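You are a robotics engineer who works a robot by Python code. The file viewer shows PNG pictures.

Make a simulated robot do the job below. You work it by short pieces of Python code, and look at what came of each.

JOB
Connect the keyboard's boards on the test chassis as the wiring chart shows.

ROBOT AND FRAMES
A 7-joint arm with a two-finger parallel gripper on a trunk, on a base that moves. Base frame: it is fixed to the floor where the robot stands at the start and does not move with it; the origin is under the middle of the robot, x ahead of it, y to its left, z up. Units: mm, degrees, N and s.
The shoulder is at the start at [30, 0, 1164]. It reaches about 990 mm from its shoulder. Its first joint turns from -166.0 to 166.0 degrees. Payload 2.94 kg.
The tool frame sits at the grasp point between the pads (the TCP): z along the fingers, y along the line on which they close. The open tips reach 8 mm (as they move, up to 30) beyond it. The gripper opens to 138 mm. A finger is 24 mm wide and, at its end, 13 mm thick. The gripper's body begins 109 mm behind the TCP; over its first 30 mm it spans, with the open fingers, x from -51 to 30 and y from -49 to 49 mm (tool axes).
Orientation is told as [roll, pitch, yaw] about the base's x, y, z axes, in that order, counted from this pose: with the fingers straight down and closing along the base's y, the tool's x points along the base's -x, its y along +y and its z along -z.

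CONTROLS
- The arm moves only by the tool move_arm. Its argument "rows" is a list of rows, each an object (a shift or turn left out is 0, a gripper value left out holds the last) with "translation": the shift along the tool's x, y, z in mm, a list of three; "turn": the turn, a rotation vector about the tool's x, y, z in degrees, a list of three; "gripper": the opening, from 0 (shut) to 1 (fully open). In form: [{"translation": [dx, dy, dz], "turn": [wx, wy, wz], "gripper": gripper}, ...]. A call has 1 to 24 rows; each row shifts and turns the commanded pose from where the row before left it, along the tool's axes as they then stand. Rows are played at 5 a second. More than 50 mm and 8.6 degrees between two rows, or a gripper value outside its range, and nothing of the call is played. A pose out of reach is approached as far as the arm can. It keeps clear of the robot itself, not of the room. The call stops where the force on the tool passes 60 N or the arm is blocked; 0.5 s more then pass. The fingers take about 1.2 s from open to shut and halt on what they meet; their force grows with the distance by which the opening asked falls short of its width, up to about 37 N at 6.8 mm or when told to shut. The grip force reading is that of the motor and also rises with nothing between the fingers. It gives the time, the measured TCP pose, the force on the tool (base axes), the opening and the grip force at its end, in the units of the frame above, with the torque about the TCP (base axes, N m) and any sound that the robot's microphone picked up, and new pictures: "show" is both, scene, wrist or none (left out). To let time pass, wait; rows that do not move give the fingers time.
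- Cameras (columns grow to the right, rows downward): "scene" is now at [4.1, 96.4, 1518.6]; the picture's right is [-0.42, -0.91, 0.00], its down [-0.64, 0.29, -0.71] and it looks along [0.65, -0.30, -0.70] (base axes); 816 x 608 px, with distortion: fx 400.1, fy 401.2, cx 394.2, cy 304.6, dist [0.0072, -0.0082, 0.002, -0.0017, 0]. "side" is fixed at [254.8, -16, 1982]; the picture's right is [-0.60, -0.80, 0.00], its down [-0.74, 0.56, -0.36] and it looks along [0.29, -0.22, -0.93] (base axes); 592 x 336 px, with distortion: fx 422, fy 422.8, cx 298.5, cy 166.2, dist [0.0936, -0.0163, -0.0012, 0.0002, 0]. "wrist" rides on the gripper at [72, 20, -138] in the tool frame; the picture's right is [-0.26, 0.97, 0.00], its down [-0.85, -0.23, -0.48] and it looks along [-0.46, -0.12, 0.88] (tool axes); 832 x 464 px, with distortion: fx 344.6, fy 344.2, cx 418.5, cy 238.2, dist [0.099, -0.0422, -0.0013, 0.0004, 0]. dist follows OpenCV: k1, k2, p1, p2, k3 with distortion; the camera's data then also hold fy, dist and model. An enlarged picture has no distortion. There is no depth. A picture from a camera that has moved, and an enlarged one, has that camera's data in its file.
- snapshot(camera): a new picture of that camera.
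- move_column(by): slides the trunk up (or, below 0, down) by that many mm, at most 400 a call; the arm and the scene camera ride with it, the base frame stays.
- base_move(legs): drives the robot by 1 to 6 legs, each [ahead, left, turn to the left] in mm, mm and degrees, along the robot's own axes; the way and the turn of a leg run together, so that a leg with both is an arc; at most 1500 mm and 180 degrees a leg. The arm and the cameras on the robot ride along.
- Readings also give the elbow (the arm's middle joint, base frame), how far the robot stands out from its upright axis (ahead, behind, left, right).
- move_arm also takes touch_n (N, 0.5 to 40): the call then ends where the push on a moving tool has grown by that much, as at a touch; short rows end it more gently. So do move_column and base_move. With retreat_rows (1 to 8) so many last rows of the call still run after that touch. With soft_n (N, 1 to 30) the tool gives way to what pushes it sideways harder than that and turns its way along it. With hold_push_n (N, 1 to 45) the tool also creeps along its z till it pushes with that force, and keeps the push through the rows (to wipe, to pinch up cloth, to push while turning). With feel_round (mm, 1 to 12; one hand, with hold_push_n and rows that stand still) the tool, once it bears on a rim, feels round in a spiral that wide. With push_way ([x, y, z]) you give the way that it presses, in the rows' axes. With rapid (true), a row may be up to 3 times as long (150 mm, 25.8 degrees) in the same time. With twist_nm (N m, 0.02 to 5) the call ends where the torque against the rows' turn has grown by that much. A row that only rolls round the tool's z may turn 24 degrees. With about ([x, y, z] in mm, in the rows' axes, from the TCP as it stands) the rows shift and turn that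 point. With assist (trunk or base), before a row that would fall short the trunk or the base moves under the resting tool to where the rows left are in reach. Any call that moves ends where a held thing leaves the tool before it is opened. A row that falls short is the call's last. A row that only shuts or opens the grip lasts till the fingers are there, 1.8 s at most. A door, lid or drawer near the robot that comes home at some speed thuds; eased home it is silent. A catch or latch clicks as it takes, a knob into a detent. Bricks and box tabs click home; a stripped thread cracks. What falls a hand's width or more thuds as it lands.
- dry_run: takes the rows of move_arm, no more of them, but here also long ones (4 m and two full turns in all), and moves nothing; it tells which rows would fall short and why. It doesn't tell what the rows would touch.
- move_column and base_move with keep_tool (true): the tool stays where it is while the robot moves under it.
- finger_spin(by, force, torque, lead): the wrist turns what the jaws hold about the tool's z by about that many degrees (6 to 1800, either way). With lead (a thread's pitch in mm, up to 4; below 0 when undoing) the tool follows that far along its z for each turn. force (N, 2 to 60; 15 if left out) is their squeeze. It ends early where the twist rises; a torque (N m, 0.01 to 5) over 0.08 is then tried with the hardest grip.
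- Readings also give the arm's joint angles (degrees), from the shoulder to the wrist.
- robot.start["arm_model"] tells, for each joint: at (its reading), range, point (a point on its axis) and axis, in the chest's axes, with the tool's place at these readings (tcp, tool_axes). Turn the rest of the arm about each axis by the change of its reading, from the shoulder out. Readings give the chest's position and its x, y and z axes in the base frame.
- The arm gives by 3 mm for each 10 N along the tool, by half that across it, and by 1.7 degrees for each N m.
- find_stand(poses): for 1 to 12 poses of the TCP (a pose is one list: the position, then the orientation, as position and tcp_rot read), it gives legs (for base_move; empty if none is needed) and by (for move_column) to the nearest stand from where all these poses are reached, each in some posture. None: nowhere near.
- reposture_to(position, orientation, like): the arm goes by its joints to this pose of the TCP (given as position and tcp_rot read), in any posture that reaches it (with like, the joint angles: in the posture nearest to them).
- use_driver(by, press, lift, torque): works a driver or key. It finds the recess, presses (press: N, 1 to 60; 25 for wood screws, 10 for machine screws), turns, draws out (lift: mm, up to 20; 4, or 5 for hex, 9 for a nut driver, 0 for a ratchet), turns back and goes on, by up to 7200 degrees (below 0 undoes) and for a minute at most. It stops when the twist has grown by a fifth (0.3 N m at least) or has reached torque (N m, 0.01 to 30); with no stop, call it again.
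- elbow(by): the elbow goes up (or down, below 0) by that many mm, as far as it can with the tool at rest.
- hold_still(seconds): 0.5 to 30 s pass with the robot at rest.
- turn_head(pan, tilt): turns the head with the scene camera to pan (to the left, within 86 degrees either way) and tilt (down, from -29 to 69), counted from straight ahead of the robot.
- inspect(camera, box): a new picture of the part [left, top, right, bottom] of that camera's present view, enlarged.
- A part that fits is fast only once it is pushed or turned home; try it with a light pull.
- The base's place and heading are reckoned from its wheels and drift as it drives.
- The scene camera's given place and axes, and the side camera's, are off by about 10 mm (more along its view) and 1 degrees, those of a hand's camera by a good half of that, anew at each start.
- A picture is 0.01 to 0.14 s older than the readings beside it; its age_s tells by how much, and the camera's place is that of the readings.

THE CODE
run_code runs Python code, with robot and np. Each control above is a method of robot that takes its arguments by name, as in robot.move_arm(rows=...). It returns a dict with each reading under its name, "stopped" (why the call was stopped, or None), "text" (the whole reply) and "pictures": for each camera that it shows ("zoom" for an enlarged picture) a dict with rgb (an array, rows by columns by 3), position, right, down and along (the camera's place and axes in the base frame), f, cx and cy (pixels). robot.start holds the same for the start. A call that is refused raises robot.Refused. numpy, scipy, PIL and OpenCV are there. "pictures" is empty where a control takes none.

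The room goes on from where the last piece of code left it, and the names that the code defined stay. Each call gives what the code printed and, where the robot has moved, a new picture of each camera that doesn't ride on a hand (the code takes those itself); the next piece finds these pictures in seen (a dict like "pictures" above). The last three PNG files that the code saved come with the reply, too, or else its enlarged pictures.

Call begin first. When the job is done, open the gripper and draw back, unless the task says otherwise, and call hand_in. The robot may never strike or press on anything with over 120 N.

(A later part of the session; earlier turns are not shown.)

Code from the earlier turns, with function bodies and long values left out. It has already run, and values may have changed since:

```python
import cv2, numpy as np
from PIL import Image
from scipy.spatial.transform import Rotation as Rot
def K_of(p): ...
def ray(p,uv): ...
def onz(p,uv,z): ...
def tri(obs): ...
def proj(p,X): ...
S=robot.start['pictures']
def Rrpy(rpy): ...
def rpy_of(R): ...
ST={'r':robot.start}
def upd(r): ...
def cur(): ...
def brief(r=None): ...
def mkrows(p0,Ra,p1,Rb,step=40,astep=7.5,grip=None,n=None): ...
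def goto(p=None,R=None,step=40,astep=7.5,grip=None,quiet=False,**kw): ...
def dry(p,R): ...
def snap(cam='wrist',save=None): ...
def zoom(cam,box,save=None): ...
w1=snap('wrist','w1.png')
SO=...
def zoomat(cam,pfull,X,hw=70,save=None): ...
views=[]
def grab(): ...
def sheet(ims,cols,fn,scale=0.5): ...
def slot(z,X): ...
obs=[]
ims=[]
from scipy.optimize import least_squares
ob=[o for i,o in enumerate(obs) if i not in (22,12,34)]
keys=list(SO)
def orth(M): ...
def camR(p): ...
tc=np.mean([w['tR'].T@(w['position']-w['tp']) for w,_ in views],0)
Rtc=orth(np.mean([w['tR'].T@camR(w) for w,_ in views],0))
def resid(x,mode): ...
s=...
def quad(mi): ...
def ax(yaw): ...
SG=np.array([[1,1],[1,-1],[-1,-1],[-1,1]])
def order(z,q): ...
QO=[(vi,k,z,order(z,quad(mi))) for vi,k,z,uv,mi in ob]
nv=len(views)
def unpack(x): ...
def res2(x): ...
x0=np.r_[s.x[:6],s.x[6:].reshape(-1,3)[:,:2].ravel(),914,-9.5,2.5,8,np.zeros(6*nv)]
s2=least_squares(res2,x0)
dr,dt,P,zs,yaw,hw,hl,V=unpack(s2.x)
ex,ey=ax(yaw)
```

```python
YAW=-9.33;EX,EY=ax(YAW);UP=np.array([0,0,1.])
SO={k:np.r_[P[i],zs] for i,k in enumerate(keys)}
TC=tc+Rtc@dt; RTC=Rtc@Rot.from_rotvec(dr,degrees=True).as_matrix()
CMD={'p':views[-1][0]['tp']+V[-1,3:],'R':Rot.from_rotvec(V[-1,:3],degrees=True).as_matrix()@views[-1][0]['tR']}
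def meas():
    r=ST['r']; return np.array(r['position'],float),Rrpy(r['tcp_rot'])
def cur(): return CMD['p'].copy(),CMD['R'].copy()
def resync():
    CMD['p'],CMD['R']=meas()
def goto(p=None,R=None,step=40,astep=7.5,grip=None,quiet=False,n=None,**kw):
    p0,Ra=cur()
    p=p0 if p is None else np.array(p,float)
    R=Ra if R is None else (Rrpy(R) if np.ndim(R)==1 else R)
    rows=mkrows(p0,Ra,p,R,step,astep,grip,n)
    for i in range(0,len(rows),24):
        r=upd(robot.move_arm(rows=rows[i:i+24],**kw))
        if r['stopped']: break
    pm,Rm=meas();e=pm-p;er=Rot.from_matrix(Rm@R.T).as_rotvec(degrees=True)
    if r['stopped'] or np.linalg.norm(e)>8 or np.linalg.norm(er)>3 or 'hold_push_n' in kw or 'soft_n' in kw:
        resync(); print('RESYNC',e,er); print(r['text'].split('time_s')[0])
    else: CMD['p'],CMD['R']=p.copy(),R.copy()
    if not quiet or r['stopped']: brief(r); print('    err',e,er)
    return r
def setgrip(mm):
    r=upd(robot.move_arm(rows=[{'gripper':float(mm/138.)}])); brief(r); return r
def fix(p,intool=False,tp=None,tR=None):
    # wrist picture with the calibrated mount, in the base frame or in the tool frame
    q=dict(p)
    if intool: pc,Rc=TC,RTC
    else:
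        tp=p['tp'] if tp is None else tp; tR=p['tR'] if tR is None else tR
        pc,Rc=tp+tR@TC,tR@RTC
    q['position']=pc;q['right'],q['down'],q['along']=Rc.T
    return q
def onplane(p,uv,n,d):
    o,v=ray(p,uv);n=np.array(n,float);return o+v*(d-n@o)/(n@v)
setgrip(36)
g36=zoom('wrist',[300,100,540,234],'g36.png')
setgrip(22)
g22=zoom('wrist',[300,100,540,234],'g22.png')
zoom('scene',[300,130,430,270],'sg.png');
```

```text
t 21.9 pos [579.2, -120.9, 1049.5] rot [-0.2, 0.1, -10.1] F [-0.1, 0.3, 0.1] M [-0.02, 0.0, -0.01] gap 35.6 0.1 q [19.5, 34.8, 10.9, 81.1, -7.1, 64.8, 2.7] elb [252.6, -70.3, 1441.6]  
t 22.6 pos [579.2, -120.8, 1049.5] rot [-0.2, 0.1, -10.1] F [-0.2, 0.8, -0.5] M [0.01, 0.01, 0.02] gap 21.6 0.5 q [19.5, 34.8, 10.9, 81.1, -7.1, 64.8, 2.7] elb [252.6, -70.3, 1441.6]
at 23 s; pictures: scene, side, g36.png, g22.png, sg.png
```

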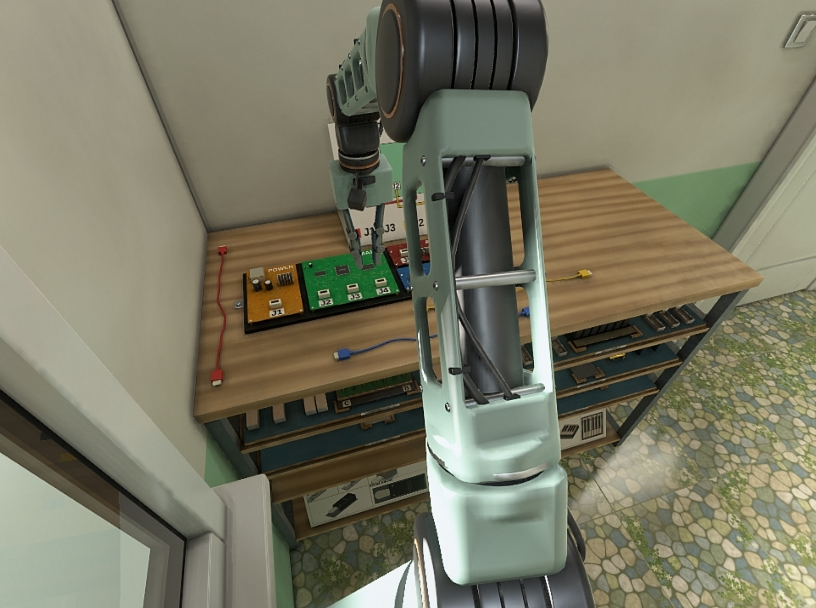

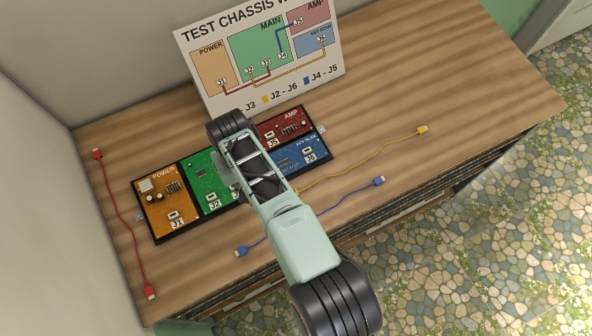

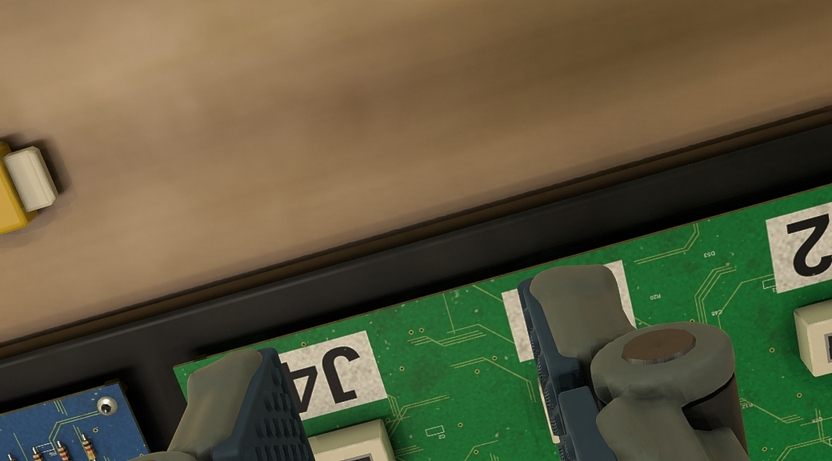

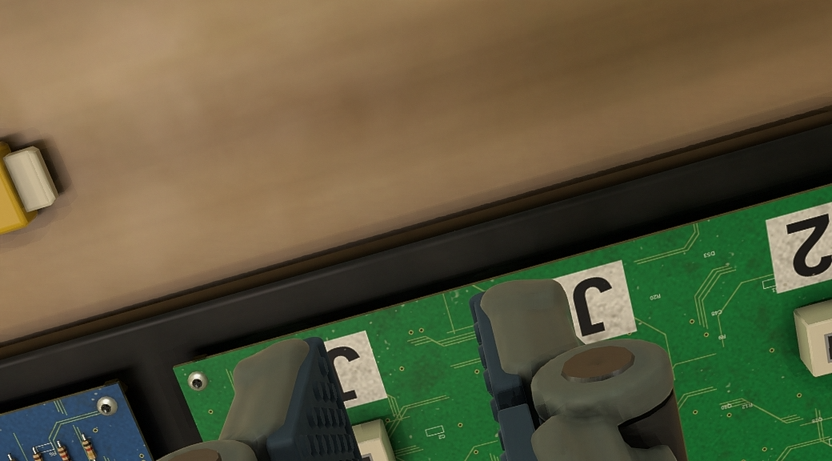

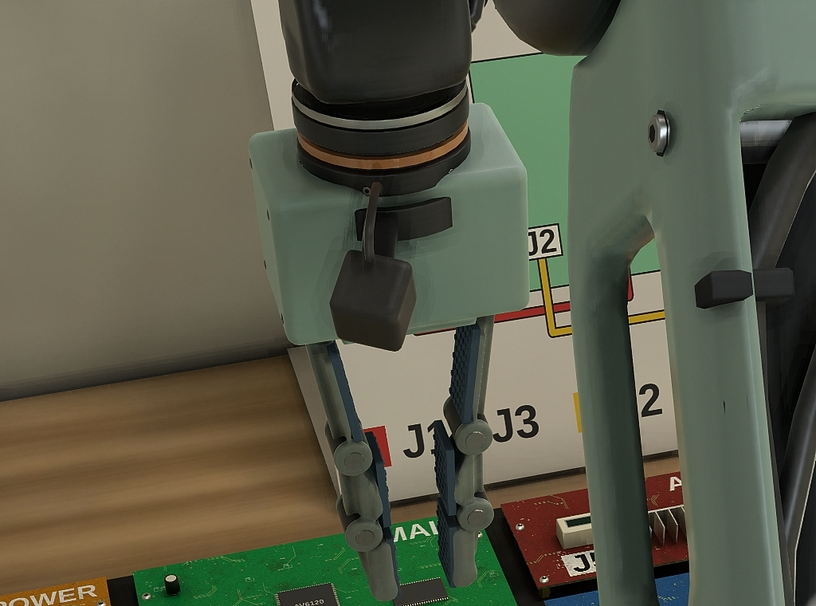

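```python
g22b=zoom('wrist',[330,165,530,277],'g22.png')
for n,z,uv,y in [('36 L tip +x',g36,(276,350),-17.8),('22 L tip +x',g22,(322,339),-10.8),('36 R',g36,(519,283),17.8),('22 R',g22,(470,297),10.8)]:
    print(n,onplane(fix(z,True),uv,[0,1,0],y),onplane(fix(z,True),uv,[1,0,0],12))
print(tri([(fix(g22,True),(322,339))]*1+[(dict(fix(g36,True),position=TC+[0,-7,0]*np.array(-1)),(276,350))]))
YP=[540,-205,890]
za=zoomat('wrist',views[2][0],YP)if False else None
w=snap('wrist','w.png')
```

```text
36 L tip +x [ 11.97 -17.8   26.54] [ 12.   -17.78  26.45]
22 L tip +x [ 12.01 -10.8   25.98] [ 12.   -10.8   26.01]
36 R [ 201.21   17.8  -512.57] [12.   18.26 27.76]
22 R [ 9.62 10.8  34.08] [12.   11.09 27.3 ]
(array([ 11.18, -11.26,  28.56]), [0.08, 0.08])
at 23 s; pictures: g22.png, w.png
```

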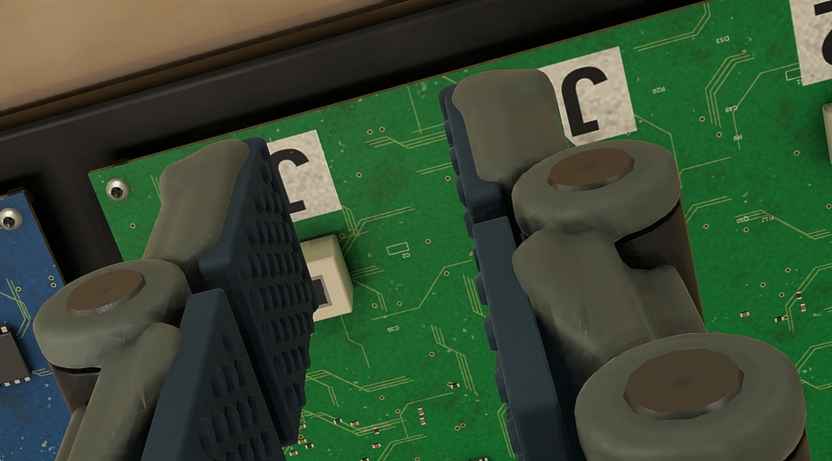

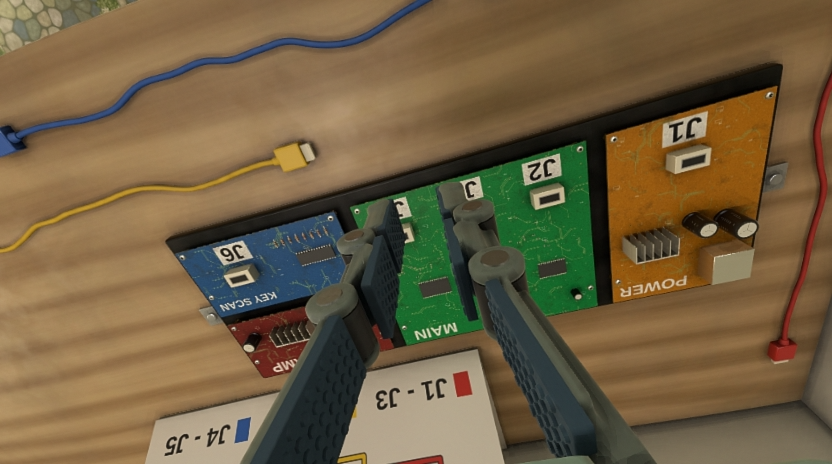

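```python
YL=onz(fix(w),(290,156),890);print(YL)
def look(X,hw=70,save=None):
    w=snap(); return fix(zoomat('wrist',fix(w),X,hw,save))
goto([560,-205,970],[0,0,-10],grip=70/138);ya=look(YL,70,'a.png')
goto([540,-215,950],[0,-25,-10]);yb=look(YL,90,'b.png')
goto([545,-230,960],[0,10,-70]);yc=look(YL,70,'c.png')
```

```text
[ 536.36 -219.76  890.  ]
t 23.6 pos [560.3, -206.5, 971.2] rot [-0.1, 0.2, -9.7] F [1.2, -0.7, 0.7] M [-0.01, 0.01, 0.0] gap 69.9 0.2 q [27.2, 41.4, 9.2, 83.7, -7.5, 55.8, -6.5] elb [262.8, -116.7, 1412.3]  
    err [ 0.3 -1.5  1.2] [-0.06  0.21  0.3 ]
t 24.9 pos [540.4, -215.0, 950.3] rot [-0.2, -25.1, -9.5] F [-0.4, 0.6, -0.5] M [0.04, -0.01, 0.02] gap 69.9 0.1 q [38.9, 30.6, 15.5, 114.4, -3.1, 11.7, -14.7] elb [201.6, -126.9, 1455.7]  
    err [0.4 0.  0.3] [-0.2  -0.07  0.42]
t 27.3 pos [542.6, -230.5, 959.8] rot [-0.4, 9.8, -69.5] F [-0.4, 0.4, -0.1] M [-0.02, 0.01, 0.01] gap 69.9 0.1 q [24.0, 46.5, -4.9, 76.0, 10.7, 65.6, 36.7] elb [289.9, -115.0, 1390.2]  
    err [-2.4 -0.5 -0.2] [-0.32  0.3   0.57]
at 27 s; pictures: scene, side, a.png, b.png, c.png
```

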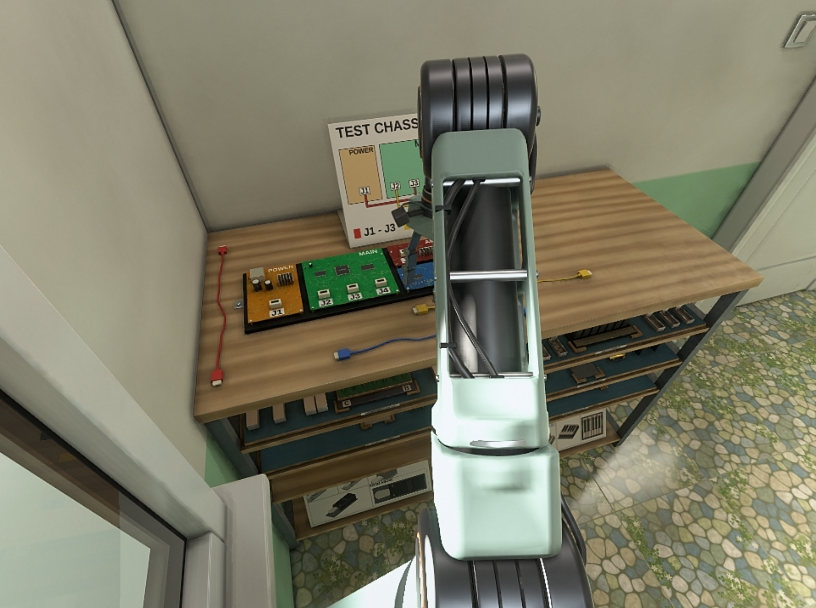

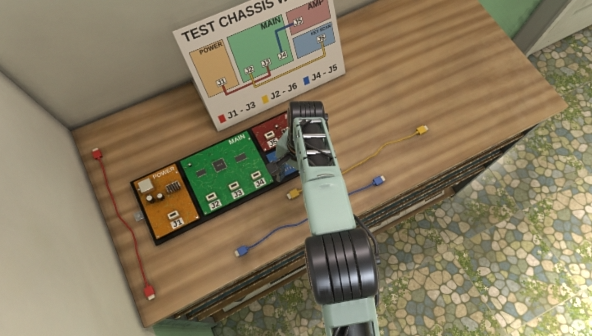

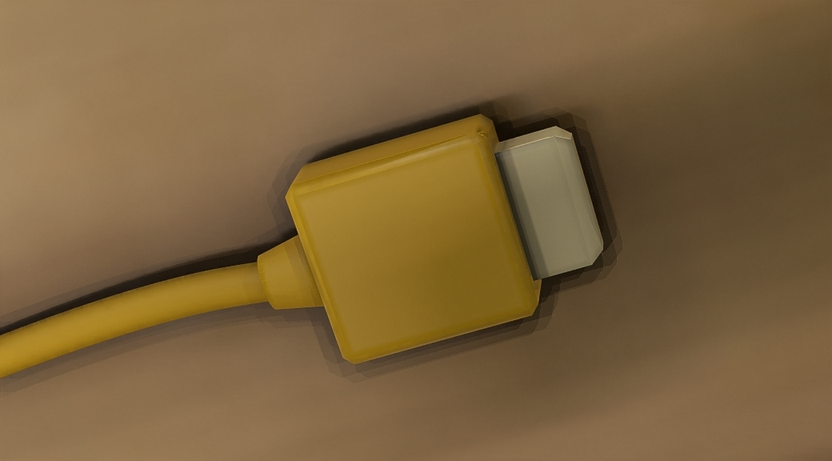

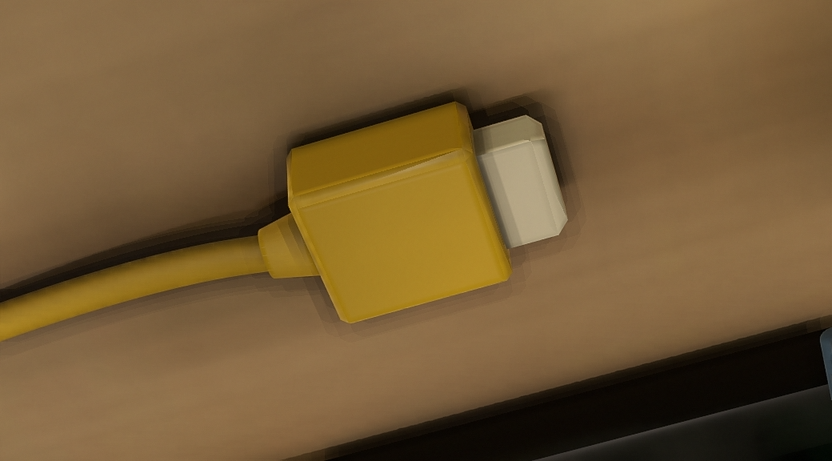

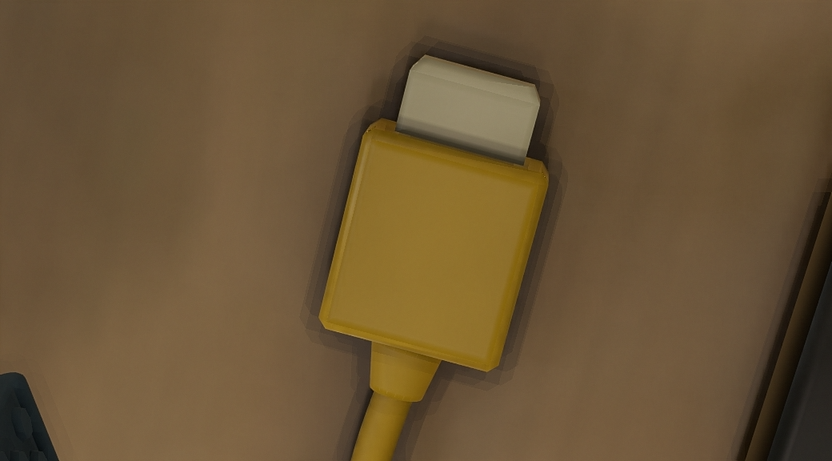

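```python
C={}
for n,a,b,c in [('rn',(286,194),(289,203),(318,326)),('fn',(488,134),(470,150),(365,130)),('ff',(538,314),(512,278),(548,176)),('rf',(347,365),(343,324),(496,373)),('nn',(557,139),(531,140),(410,70)),('nf',(592,264),(558,236),(537,102))]:
    C[n],e=tri([(ya,a),(yb,b),(yc,c)]);print(n,C[n],e)
for n,a,b in [('rn_b',(302,165),(289,151)),('fn_b',(490,113),(464,100)),('nn_b',(556,127),(526,115)),('relief',(262,280),(262,252))]:
    C[n],e=tri([(ya,a),(yb,b)]);print(n,C[n],e)
for a,b in [('rn','fn'),('rf','ff'),('rn','rf'),('fn','ff'),('nn','nf'),('fn','fn_b'),('rn','rn_b'),('nn','nn_b')]: print(a,b,np.linalg.norm(C[a]-C[b]))
print(onz(yc,(427,56),C['nn'][2]-1),onz(yc,(535,85),C['nn'][2]-1))
```

```text
rn [ 527.08 -230.87  889.3 ] [0.55, 0.28, 0.29]
fn [ 530.68 -209.34  889.24] [0.87, 0.39, 0.48]
ff [ 550.14 -212.85  888.83] [0.45, 0.32, 0.21]
rf [ 546.51 -234.47  888.49] [0.47, 0.31, 0.17]
nn [ 534.74 -203.24  886.48] [0.65, 0.32, 0.34]
nf [ 548.2  -205.52  887.3 ] [0.47, 0.43, 0.14]
rn_b [ 526.86 -230.28  879.68] [0.46, 0.46]
fn_b [ 530.83 -209.22  879.22] [0.32, 0.32]
nn_b [ 534.88 -203.25  881.14] [0.34, 0.34]
relief [ 535.33 -239.33  883.62] [0.29, 0.29]
rn fn 21.835362048434696
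rf ff 21.920891588652243
rn rf 19.779238209770114
fn ff 19.77672440044195
nn nf 13.678379887484281
fn fn_b 10.02753104178359
rn rn_b 9.64098288052741
nn nn_b 5.336702232813097
[ 536.11 -201.98  885.48] [ 547.69 -203.97  885.48]
at 27 s; pictures: none, as the robot has not moved
```

```python
ZT=878.3
print('side check yelL',onz(S['side'],(293,193),889),'blueR',onz(S['side'],(379,181),889),'yelR',onz(S['side'],(421,130),889),'blueL',onz(S['side'],(241,250),889))
BR=onz(fix(w1,tp=w1['tp'],tR=w1['tR']),(76,138),889);print(BR)
def Rpick(head,phi):
    # nose heading (deg), tool tilt from the vertical phi
    a,_=ax(head);f=np.radians(phi)
    z=np.sin(f)*a-np.cos(f)*UP;x=np.cos(f)*a+np.sin(f)*UP
    return np.stack([x,np.cross(z,x),z],1)
goto([520,-300,1000],[0,0,-10])
goto(BR+[0,20,100],Rpick(-100,15),grip=40/138)
b1=look(BR,70,'a.png')
```

```text
side check yelL [ 540.84 -213.32  889.  ] blueR [ 426.8  -421.51  889.  ] yelR [ 471.64 -617.12  889.  ] blueL [498.98 -15.28 889.  ]
[ 428.02 -425.75  889.  ]
t 29.5 pos [520.0, -300.4, 1000.6] rot [-0.1, -0.2, -9.3] F [0.1, 1.1, -0.7] M [0.01, -0.01, 0.02] gap 69.9 0.0 q [34.5, 39.5, 4.6, 81.0, -3.5, 59.4, -19.8] elb [239.9, -141.8, 1418.6]  
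    err [ 0.  -0.4  0.6] [-0.13 -0.18  0.7 ]
t 32.5 pos [429.8, -408.0, 991.1] rot [0.2, 15.3, 80.7] F [0.2, 0.3, 0.2] M [0.02, 0.0, -0.01] gap 40.2 0.1 q [51.2, 35.9, 16.6, 92.8, -31.1, 49.2, -99.0] elb [186.8, -180.2, 1438.9]  
    err [ 1.78 -2.25  2.1 ] [-0.26  0.24  0.65]
at 33 s; pictures: scene, side, a.png
```

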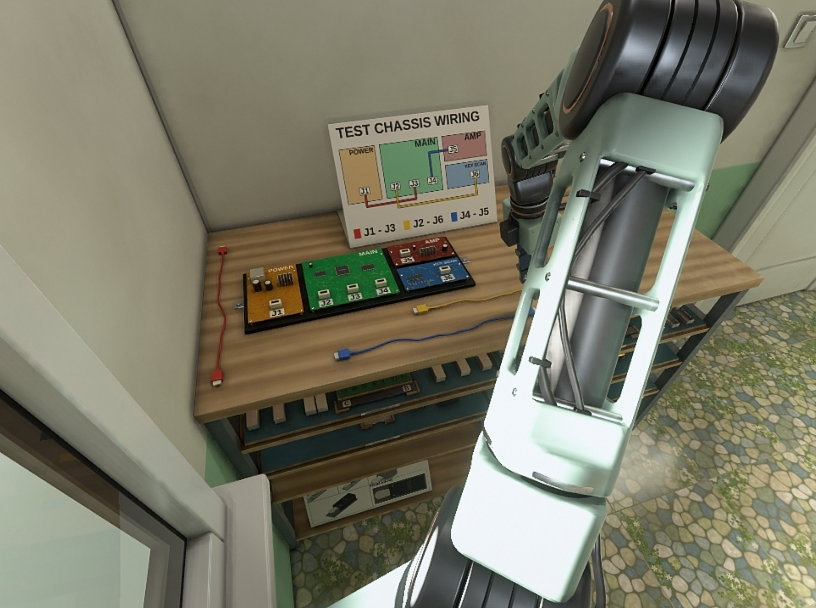

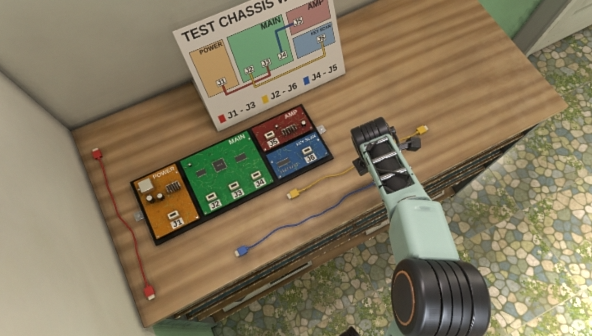

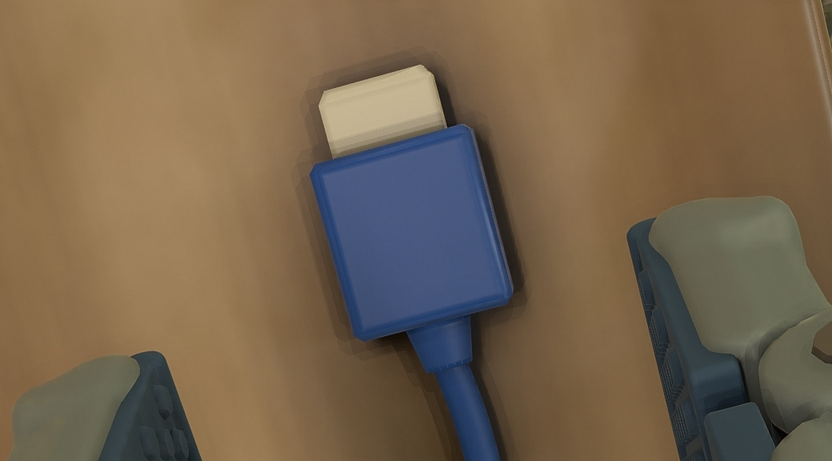

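```python
def blend(pm,Rm,g):
    p,R=cur();CMD['p']=p+g*(pm-p);CMD['R']=Rot.from_rotvec(g*Rot.from_matrix(Rm@R.T).as_rotvec()).as_matrix()@R
def camtool(p):
    R=camR(p)@Rtc.T;return np.array(p['position'])-R@tc,R
_goto=goto
def goto(p=None,R=None,g=0.3,**kw):
    r=_goto(p,R,**kw); blend(*meas(),g); ST['fresh']=True; return r
def snap(cam='wrist',save=None,g=0.35):
    r=robot.snapshot(camera=cam); p=r['pictures'][cam]
    if cam=='wrist' and ST.get('fresh'):
        blend(*camtool(p),g); ST['fresh']=False
    p['tp'],p['tR']=cur()
    if save: Image.fromarray(p['rgb']).save(save)
    return p
blend(*meas(),0.5);ST['fresh']=True
b1=look(BR,70)
def plugpose(z,fl,fr,rr,rl):
    # top-face corners: front two, then rear two
    W=np.array([onz(z,u,ZT+10.6) for u in (fl,fr,rr,rl)])
    c=W.mean(0);a=(W[0]+W[1]-W[2]-W[3])/2;b=(W[0]+W[3]-W[1]-W[2])/2
    h1=np.degrees(np.arctan2(a[1],a[0]));b2=np.cross(b,UP);b2*=np.sign(b2@a);h2=np.degrees(np.arctan2(b2[1],b2[0]))
    print('centre',c,'len',np.linalg.norm(a),'wid',np.linalg.norm(b),'head',h1,h2)
    return c,h1+((h2-h1+180)%360-180)/2
c,h=plugpose(b1,(309,170),(472,126),(514,300),(358,343))
PHI=50
def grasp_pose(c,h,back=1.5,clear=1.0,phi=None):
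    R=Rpick(h,phi or PHI);a,_=ax(h)
    corner=np.r_[c[:2],ZT+clear]-back*a
    return corner-R@[-12,0,28],R
gp,gR=grasp_pose(c,h);print(gp,rpy_of(gR))
print(dry(gp,gR))
goto(gp+[0,0,35],gR)
b2=look(c,90,'a.png');snap('wrist','w.png');
```

```text
centre [ 428.95 -425.27  888.9 ] len 21.772151764189427 wid 20.31537750505687 head -99.62610047474999 -99.16018254617283
[ 431.44 -410.24  906.49] [ 0.   50.   80.61]
every row is in reach
t 34.0 pos [432.1, -409.9, 941.7] rot [-0.2, 50.0, 80.5] F [-0.1, -0.1, -0.5] M [0.01, 0.0, 0.02] gap 40.2 0.0 q [17.0, 44.2, -10.3, 105.8, -73.2, 43.0, -42.4] elb [292.3, -86.2, 1399.9]  
    err [0.66 0.34 0.21] [-0.02 -0.13  0.05]
at 34 s; pictures: scene, side, a.png, w.png
```

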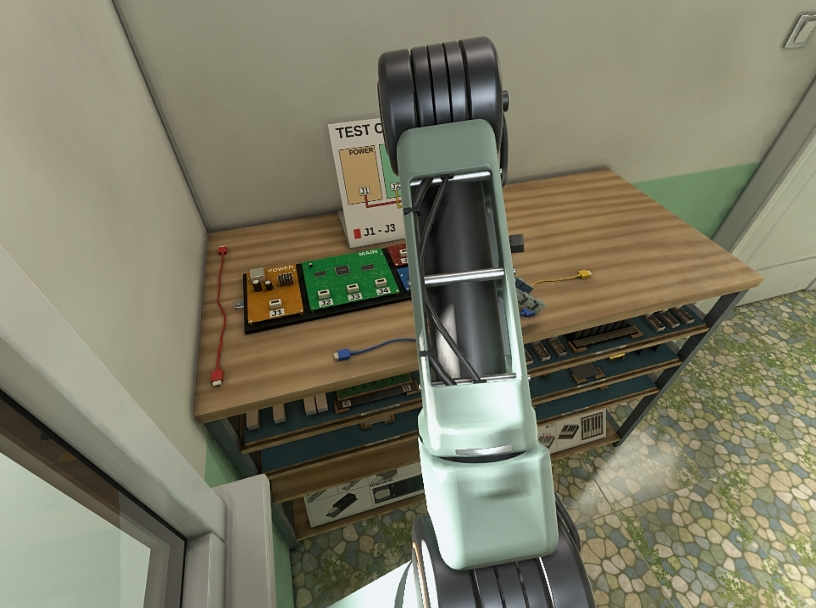

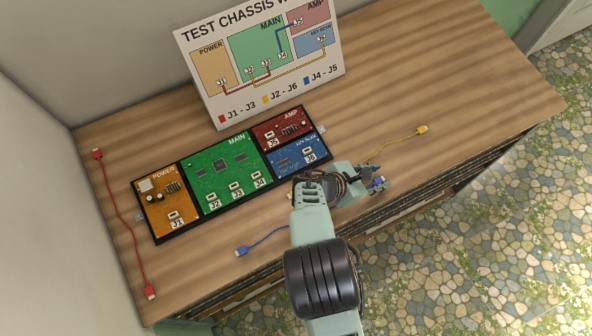

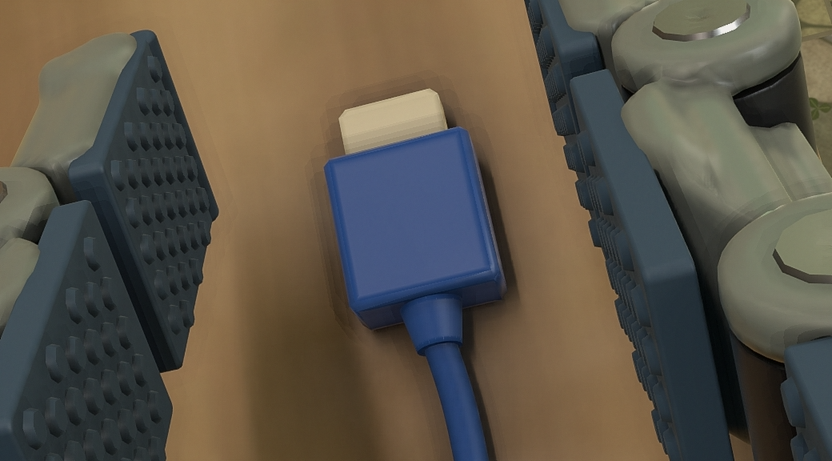

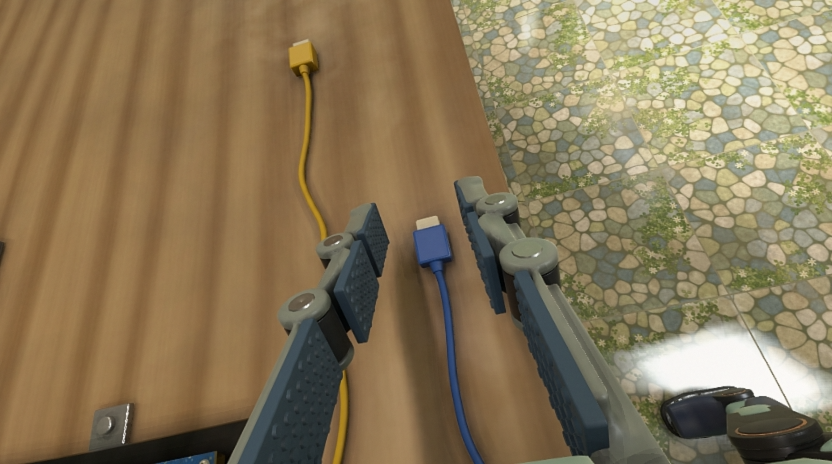

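```python
c2,h2=plugpose(b2,(324,164),(467,127),(503,275),(352,313))
zz=fix(b2,True)
for uv in [(153,31),(217,214),(181,368),(84,165)]: print(onplane(zz,uv,[0,1,0],-20.1))
c=(c+c2)/2;gp,gR=grasp_pose(c,h)
def force(s=0.6):
    r=upd(robot.hold_still(seconds=s));return np.array(r['force'])
goto(gp+[0,0,6],gR,grip=32/138,step=15)
print(robot.hold_still(seconds=0.6)['text'])
F0=force();print(F0)
for dz in [3,2,1,0,-1,-2,-3]:
    goto(gp+[0,0,dz],gR,quiet=True,g=0);F=force();print(dz,F,ST['r']['position'])
    if F[2]-F0[2]>1.5: break
b3=look(c,90,'a.png')
```

```text
centre [ 429.1  -427.26  888.9 ] len 21.574288633421077 wid 20.095655135983847 head -98.86071053912494 -98.6412854805503
[ 12.37 -20.1   26.45]
[-10.94 -20.1   25.61]
[ -8.35 -20.1   -9.86]
[ 16.65 -20.1  -14.56]
t 34.7 pos [432.2, -411.5, 911.5] rot [-0.1, 50.0, 80.6] F [-0.2, 0.0, -0.2] M [-0.01, -0.01, 0.01] gap 31.8 0.1 q [17.4, 48.4, -10.0, 104.5, -75.7, 42.3, -38.3] elb [306.1, -95.0, 1378.0]  
    err [ 0.69 -0.27 -0.99] [-0.01 -0.06  0.07]
time_s: 35.3
position: [431.9, -411.4, 912.0]
tcp_rot: [-0.2, 49.9, 80.5]
force: [-0.4, -1.0, 0.0]
mean force: [0.1, 0.08, -0.07]
moment: [-0.01, -0.01, 0.01]
finger_gap: 31.8
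finger_force: 0.0
joint angles: [17.4, 48.3, -10.0, 104.6, -75.7, 42.2, -38.4]
elbow: [305.7, -94.3, 1380.1]
trunk travel left (down, up): [-385.0, 69.0]
robot x, y, heading: [0.2, -1.9, -0.0]
stands out: [520.0, 283.0, 283.0, 446.0]
chest position: [-0.9, 1.5, 1164.7]
chest axes: [[1.0, 0.0, 0.0], [0.0, 1.0, 0.0], [0.0, 0.0, 1.0]]
head pan, tilt: [-24.7, 44.5]
[-0.2  0.2  0.4]
3 [0.7 0.6 0.4] [431.2, -410.6, 910.0]
2 [-0.5  0.1  0.4] [433.4, -412.1, 909.1]
1 [0.  0.2 1.8] [433.4, -412.1, 908.5]
0 [0.4 0.1 2.7] [432.9, -411.9, 908.1]
at 40 s; pictures: scene, side, a.png
```

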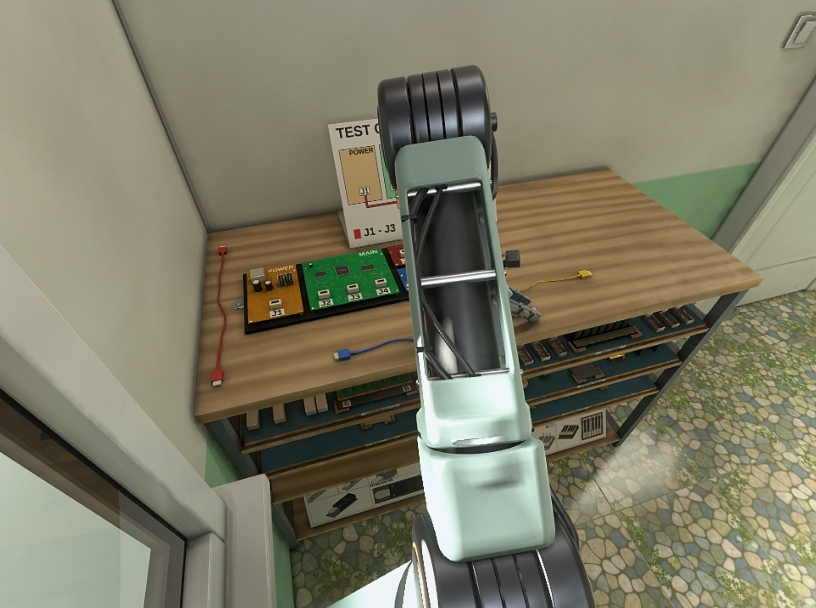

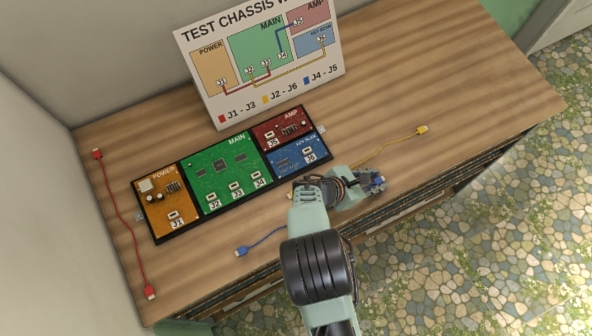

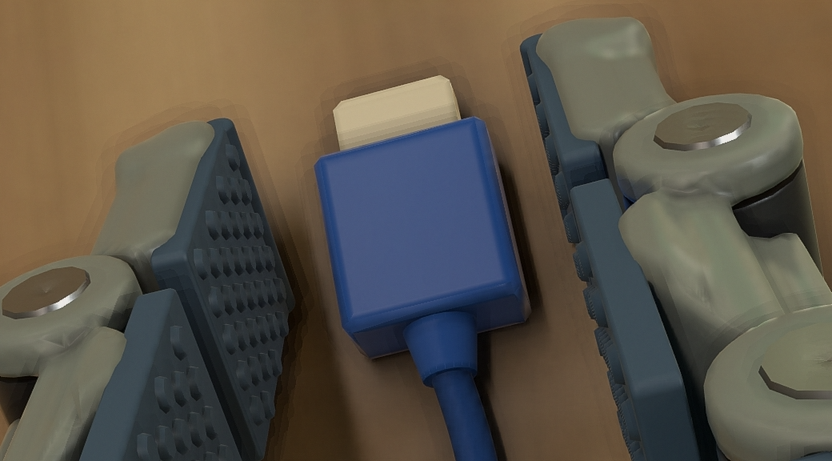

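```python
b3['position']=b3['position']+[0,0,1.7]
c3,h3=plugpose(b3,(315,163),(484,118),(522,286),(345,333))
gp,gR=grasp_pose(c3,h,back=1.0,clear=3.3);print(gp,cur()[0])
goto(gp,gR,g=0)
setgrip(22);setgrip(0)
Xp=lambda: cur()[0]+cur()[1]@[-3,0,22]
b4=look(Xp(),90,'a.png')
goto(gp+[0,0,30],gR,step=10)
b5=look(Xp(),90,'b.png')
```

```text
centre [ 428.67 -427.87  888.9 ] len 21.313776565751716 wid 20.115262734358627 head -99.312526686715 -98.50217067848705
[ 431.08 -413.33  908.79] [ 431.45 -411.46  907.4 ]
t 40.5 pos [432.7, -412.4, 908.2] rot [-0.1, 49.8, 80.6] F [0.5, 0.5, 0.1] M [0.02, 0.01, 0.0] gap 31.8 0.1 q [17.3, 48.8, -10.1, 104.5, -75.9, 42.0, -37.9] elb [309.9, -93.7, 1377.7]  
    err [ 1.62  0.93 -0.59] [ 0.19 -0.1   0.07]
t 41.0 pos [430.4, -412.4, 907.6] rot [-0.1, 49.8, 80.6] F [0.0, 0.5, 0.2] M [-0.03, 0.02, -0.02] gap 21.9 0.1 q [17.4, 48.9, -10.2, 104.4, -75.9, 41.9, -38.0] elb [309.9, -96.3, 1377.1]  
t 41.6 pos [430.5, -412.4, 907.6] rot [-0.1, 49.8, 80.6] F [0.0, 0.0, -0.6] M [-0.03, 0.03, 0.01] gap 20.0 36.8 q [17.4, 48.9, -10.2, 104.4, -75.9, 41.9, -38.0] elb [309.9, -96.3, 1377.1]  
t 42.9 pos [431.1, -414.4, 937.5] rot [-0.1, 49.8, 80.7] F [0.1, -0.6, -0.3] M [-0.02, 0.01, -0.01] gap 20.0 36.9 q [17.9, 44.9, -9.7, 105.2, -73.8, 43.0, -42.1] elb [290.8, -91.3, 1394.9]  
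    err [ 0.02 -1.07 -1.29] [ 0.19 -0.1   0.17]
at 43 s; pictures: scene, side, a.png, b.png
```

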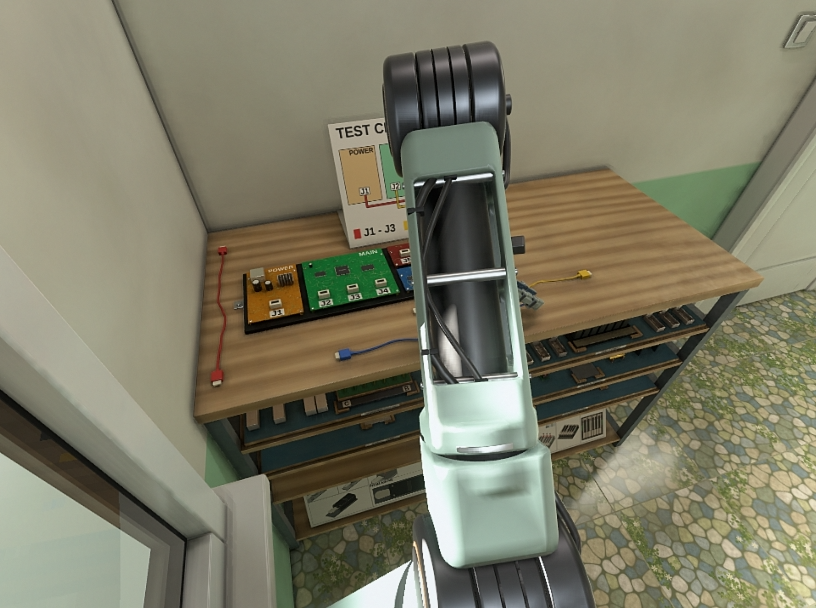

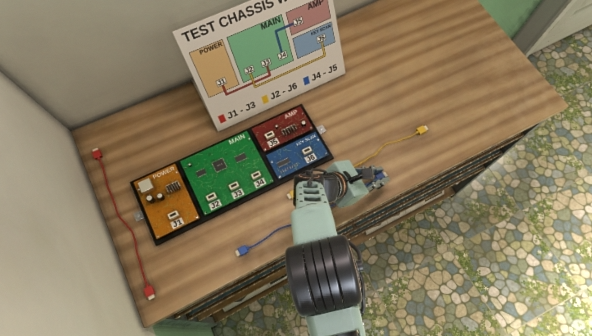

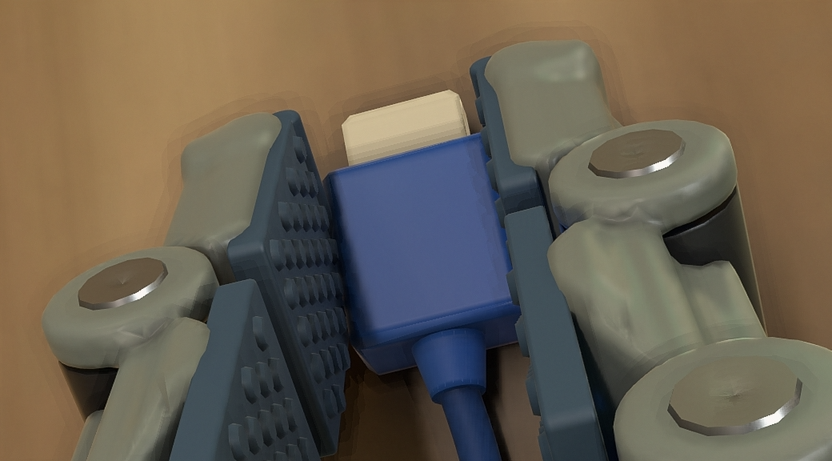

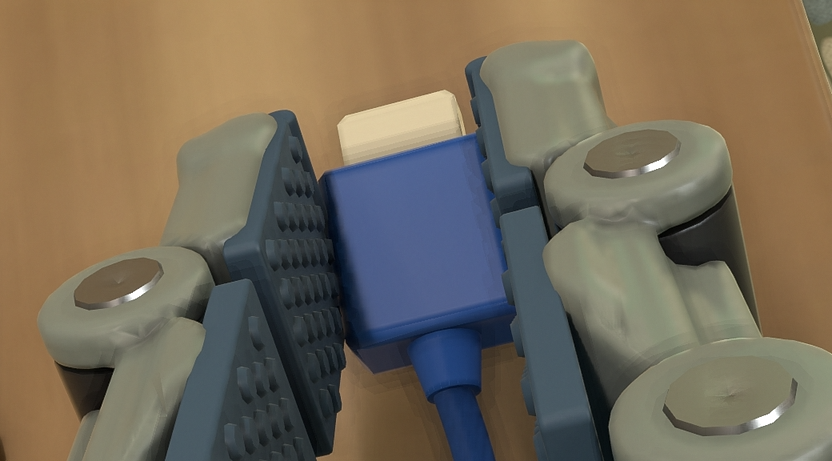

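```python
c4,h4=plugpose(b4,(326,176),(494,132),(527,302),(356,346))
def hand_pose(z,c,h):
    a,_=ax(h);Rp=np.stack([a,np.cross(UP,a),UP],1)
    return z['tR'].T@(np.r_[c[:2],ZT+5.5]-z['tp']),z['tR'].T@Rp
f=np.radians(PHI)
RPT0=np.array([[np.cos(f),0,np.sin(f)],[0,-1,0],[np.sin(f),0,-np.cos(f)]]).T
pt,RPT=hand_pose(b4,c4,h4);print(pt,RPT,np.linalg.det(RPT0),RPT0)
def box(u0,u1,v,w):
    Pn=np.array([[u,a*v,b*w] for u in (u0,u1) for a,b in SG]);E=[(i,(i+1)%4) for i in range(4)]+[(4+i,4+(i+1)%4) for i in range(4)]+[(i,i+4) for i in range(4)]
    return Pn,E
def drawplug(im,z,p,R,col=(0,255,0)):
    for Pn,E in (box(-11,11,10,5.5),box(11,19,7,2.5)):
        uv=proj(z,p+Pn@R.T)
        for i,j in E: cv2.line(im,tuple((uv[i]*16).astype(int)),tuple((uv[j]*16).astype(int)),col,1,cv2.LINE_AA,4)
def drawsock(im,z,X,col=(255,0,255)):
    uv=proj(z,X+SG[:,:1]*2.93*EX+SG[:,1:]*7.53*EY)
    cv2.polylines(im,[(uv*16).astype(np.int32)],True,col,1,cv2.LINE_AA,4)
HB=[345,135,505,224]
def hand(save='a.png',sock=None,box_=None,draw=True):
    w=snap();z=zoom('wrist',box_ or HB);im=z['rgb'].copy()
    if draw: drawplug(im,fix(z,True),pt,RPT)
    if sock is not None: drawsock(im,fix(z),SO[sock])
    Image.fromarray(im).save(save);return z
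RPT=RPT0.copy()
hz0=hand('a.png')
def Rins(yaw=YAW):
    ex,ey=ax(yaw);Rp=np.stack([-UP,np.cross(-ex,-UP),-ex],1)
    return Rp@RPT.T
def ins_pose(X,h,yaw=YAW):
    R=Rins(yaw);return X+[0,0,h]-R@(pt+RPT@[19,0,0]),R
ip,iR=ins_pose(SO['J5'],10);print(ip,rpy_of(iR))
goto([470,-370,1000],gR,step=20)
print(dry([560,-300,1030],iR))
```

```text
centre [ 428.38 -428.41  888.9 ] len 21.169841594625623 wid 19.576742793541072 head -100.07571972614878 -98.81778247697324
[-9.23 -0.05 27.71] [[ 0.64  0.    0.77]
 [ 0.   -1.   -0.  ]
 [ 0.77  0.   -0.64]] 1.0 [[ 0.64  0.    0.77]
 [ 0.   -1.    0.  ]
 [ 0.77  0.   -0.64]]
[ 685.49 -261.84  958.6 ] [  0.   -40.    -9.33]
t 44.4 pos [470.8, -369.1, 1000.2] rot [0.1, 50.4, 80.7] F [0.7, -0.4, -0.5] M [0.01, 0.01, 0.01] gap 20.0 37.1 q [14.6, 39.2, -5.6, 101.6, -65.0, 52.5, -51.2] elb [274.2, -68.7, 1423.5]  
    err [0.8 0.9 0.2] [-0.38  0.13  0.02]
every row is in reach
at 44 s; pictures: scene, side, a.png
```

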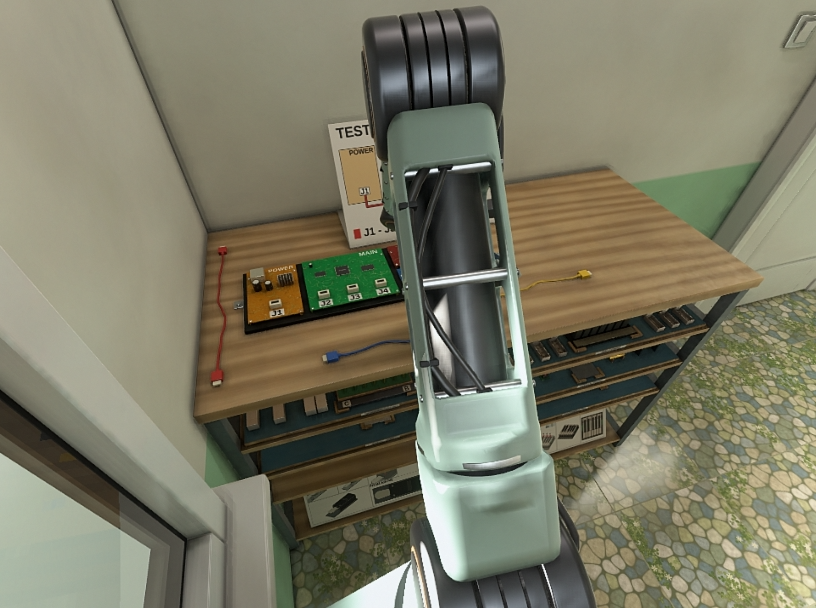

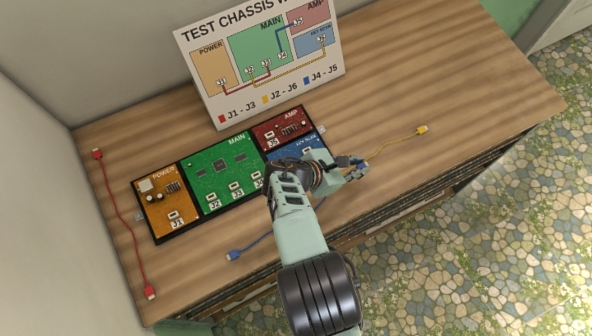

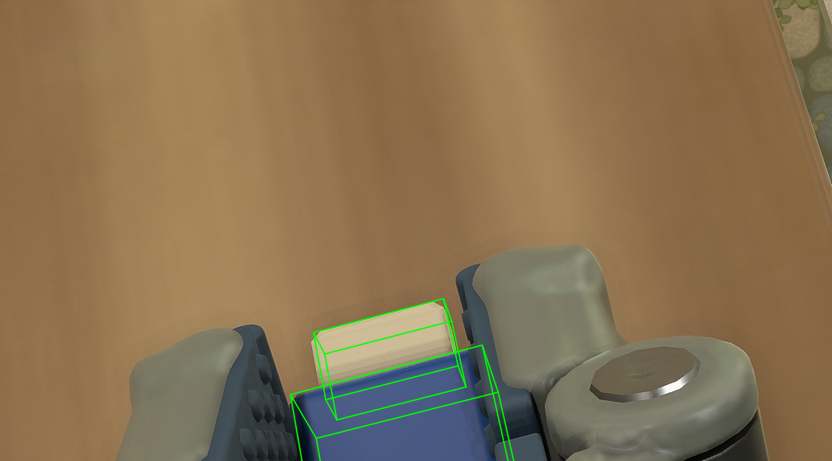

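```python
HB=[340,165,510,260]
r=upd(robot.move_column(by=-150,keep_tool=True));brief(r);resync()
def slerp(Ra,Rb,t): return Ra@Rot.from_rotvec(t*Rot.from_matrix(Ra.T@Rb).as_rotvec()).as_matrix()
goto([520,-340,1020],slerp(gR,iR,0.5),astep=6)
snap('side','s1.png')
goto([590,-310,1020],iR,astep=6)
snap('wrist','w.png');hz=hand('a.png')
```

```text
t 47.1 pos [471.3, -368.3, 1001.2] rot [0.0, 50.3, 80.6] F [0.9, -0.4, 0.0] M [-0.01, -0.03, -0.04] gap 20.0 36.9 q [17.2, 25.2, -2.1, 95.8, -56.8, 63.5, -70.5] elb [205.3, -57.3, 1327.5]  
t 49.9 pos [518.8, -339.6, 1018.8] rot [-19.4, 4.4, 33.9] F [0.4, 0.3, -0.2] M [-0.01, 0.02, 0.01] gap 20.0 36.4 q [30.9, 23.5, 2.4, 81.4, -15.6, 60.5, -57.6] elb [181.9, -88.1, 1332.2]  
    err [-1.2  0.4 -1.2] [ 0.28 -0.19 -0.08]
t 52.4 pos [589.9, -310.6, 1019.8] rot [-0.1, -40.1, -9.1] F [-0.5, 0.1, -0.8] M [0.03, 0.01, -0.03] gap 20.0 36.5 q [44.2, 18.8, 10.1, 96.4, 26.5, 31.0, -45.2] elb [139.2, -101.4, 1346.8]  
    err [-0.1 -0.6 -0.2] [-0.09 -0.09  0.17]
at 53 s; pictures: scene, side, s1.png, w.png, a.png
```

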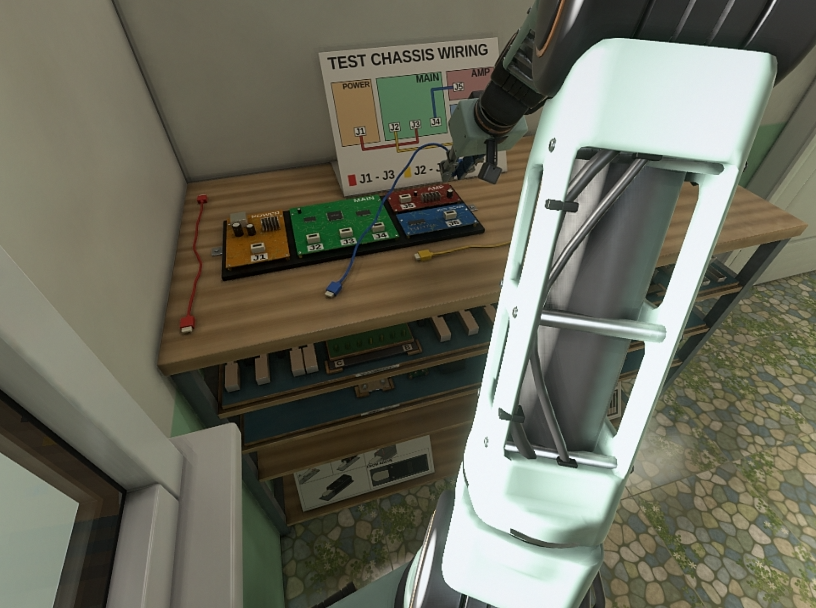

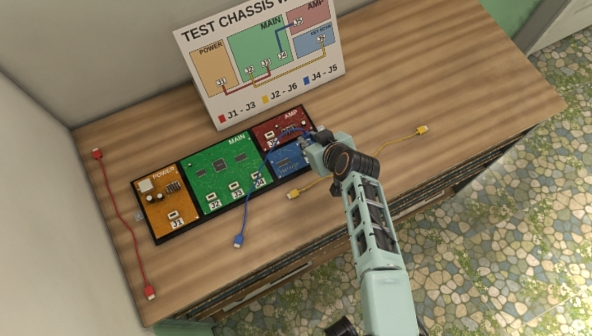

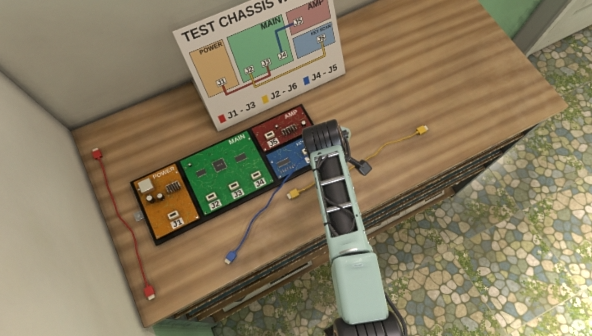

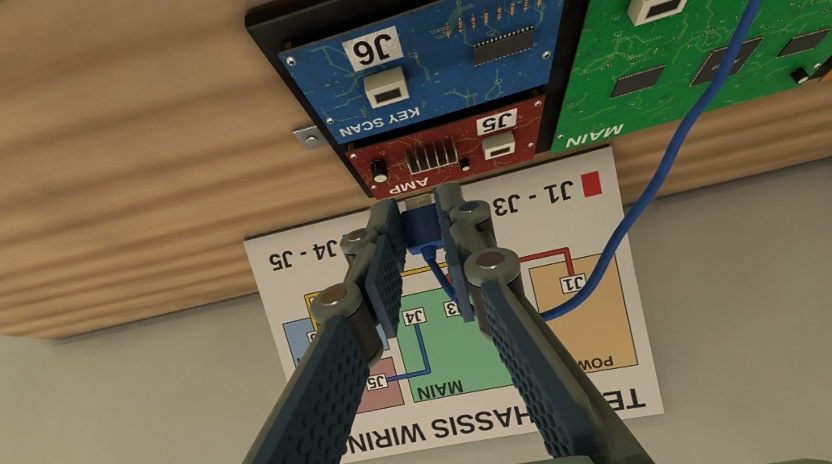

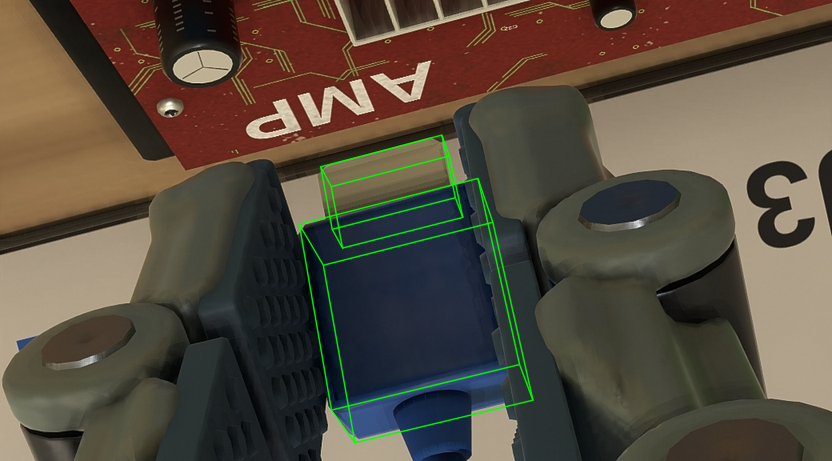

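```python
w=fix(snap());print('chart',onz(w,(609,146),880),onz(w,(245,239),880))
ip,iR=ins_pose(SO['J5'],45)
goto(ip,iR,step=20)
ip,iR=ins_pose(SO['J5'],15)
goto(ip,iR,step=10)
IB=[335,125,515,225]
hz=hand('a.png','J5',IB)
sp=snap('scene');zs_=zoomat('scene',sp,SO['J5']+[0,0,20],68,'b.png')
sp=snap('side');zs_=zoomat('side',sp,SO['J5']+[0,0,20],50,'c.png')
```

```text
chart [ 824.49 -158.73  880.  ] [ 752.32 -575.16  880.  ]
t 54.5 pos [685.9, -261.6, 992.8] rot [-0.2, -40.0, -9.0] F [-0.4, 0.0, -0.1] M [-0.01, 0.01, -0.04] gap 20.0 37.3 q [29.0, 28.9, 4.6, 85.4, 17.5, 28.2, -29.3] elb [210.3, -95.3, 1312.5]  
    err [ 0.41  0.24 -0.8 ] [-0.15  0.02  0.2 ]
t 55.6 pos [686.2, -262.6, 964.2] rot [0.5, -40.2, -9.9] F [0.0, 0.0, 0.1] M [-0.02, 0.03, 0.0] gap 20.0 36.7 q [30.0, 30.6, 6.0, 87.8, 18.9, 24.1, -30.8] elb [217.2, -103.8, 1305.8]  
    err [ 0.71 -0.76  0.6 ] [ 0.34 -0.26 -0.25]
at 56 s; pictures: scene, side, a.png, b.png, c.png
```

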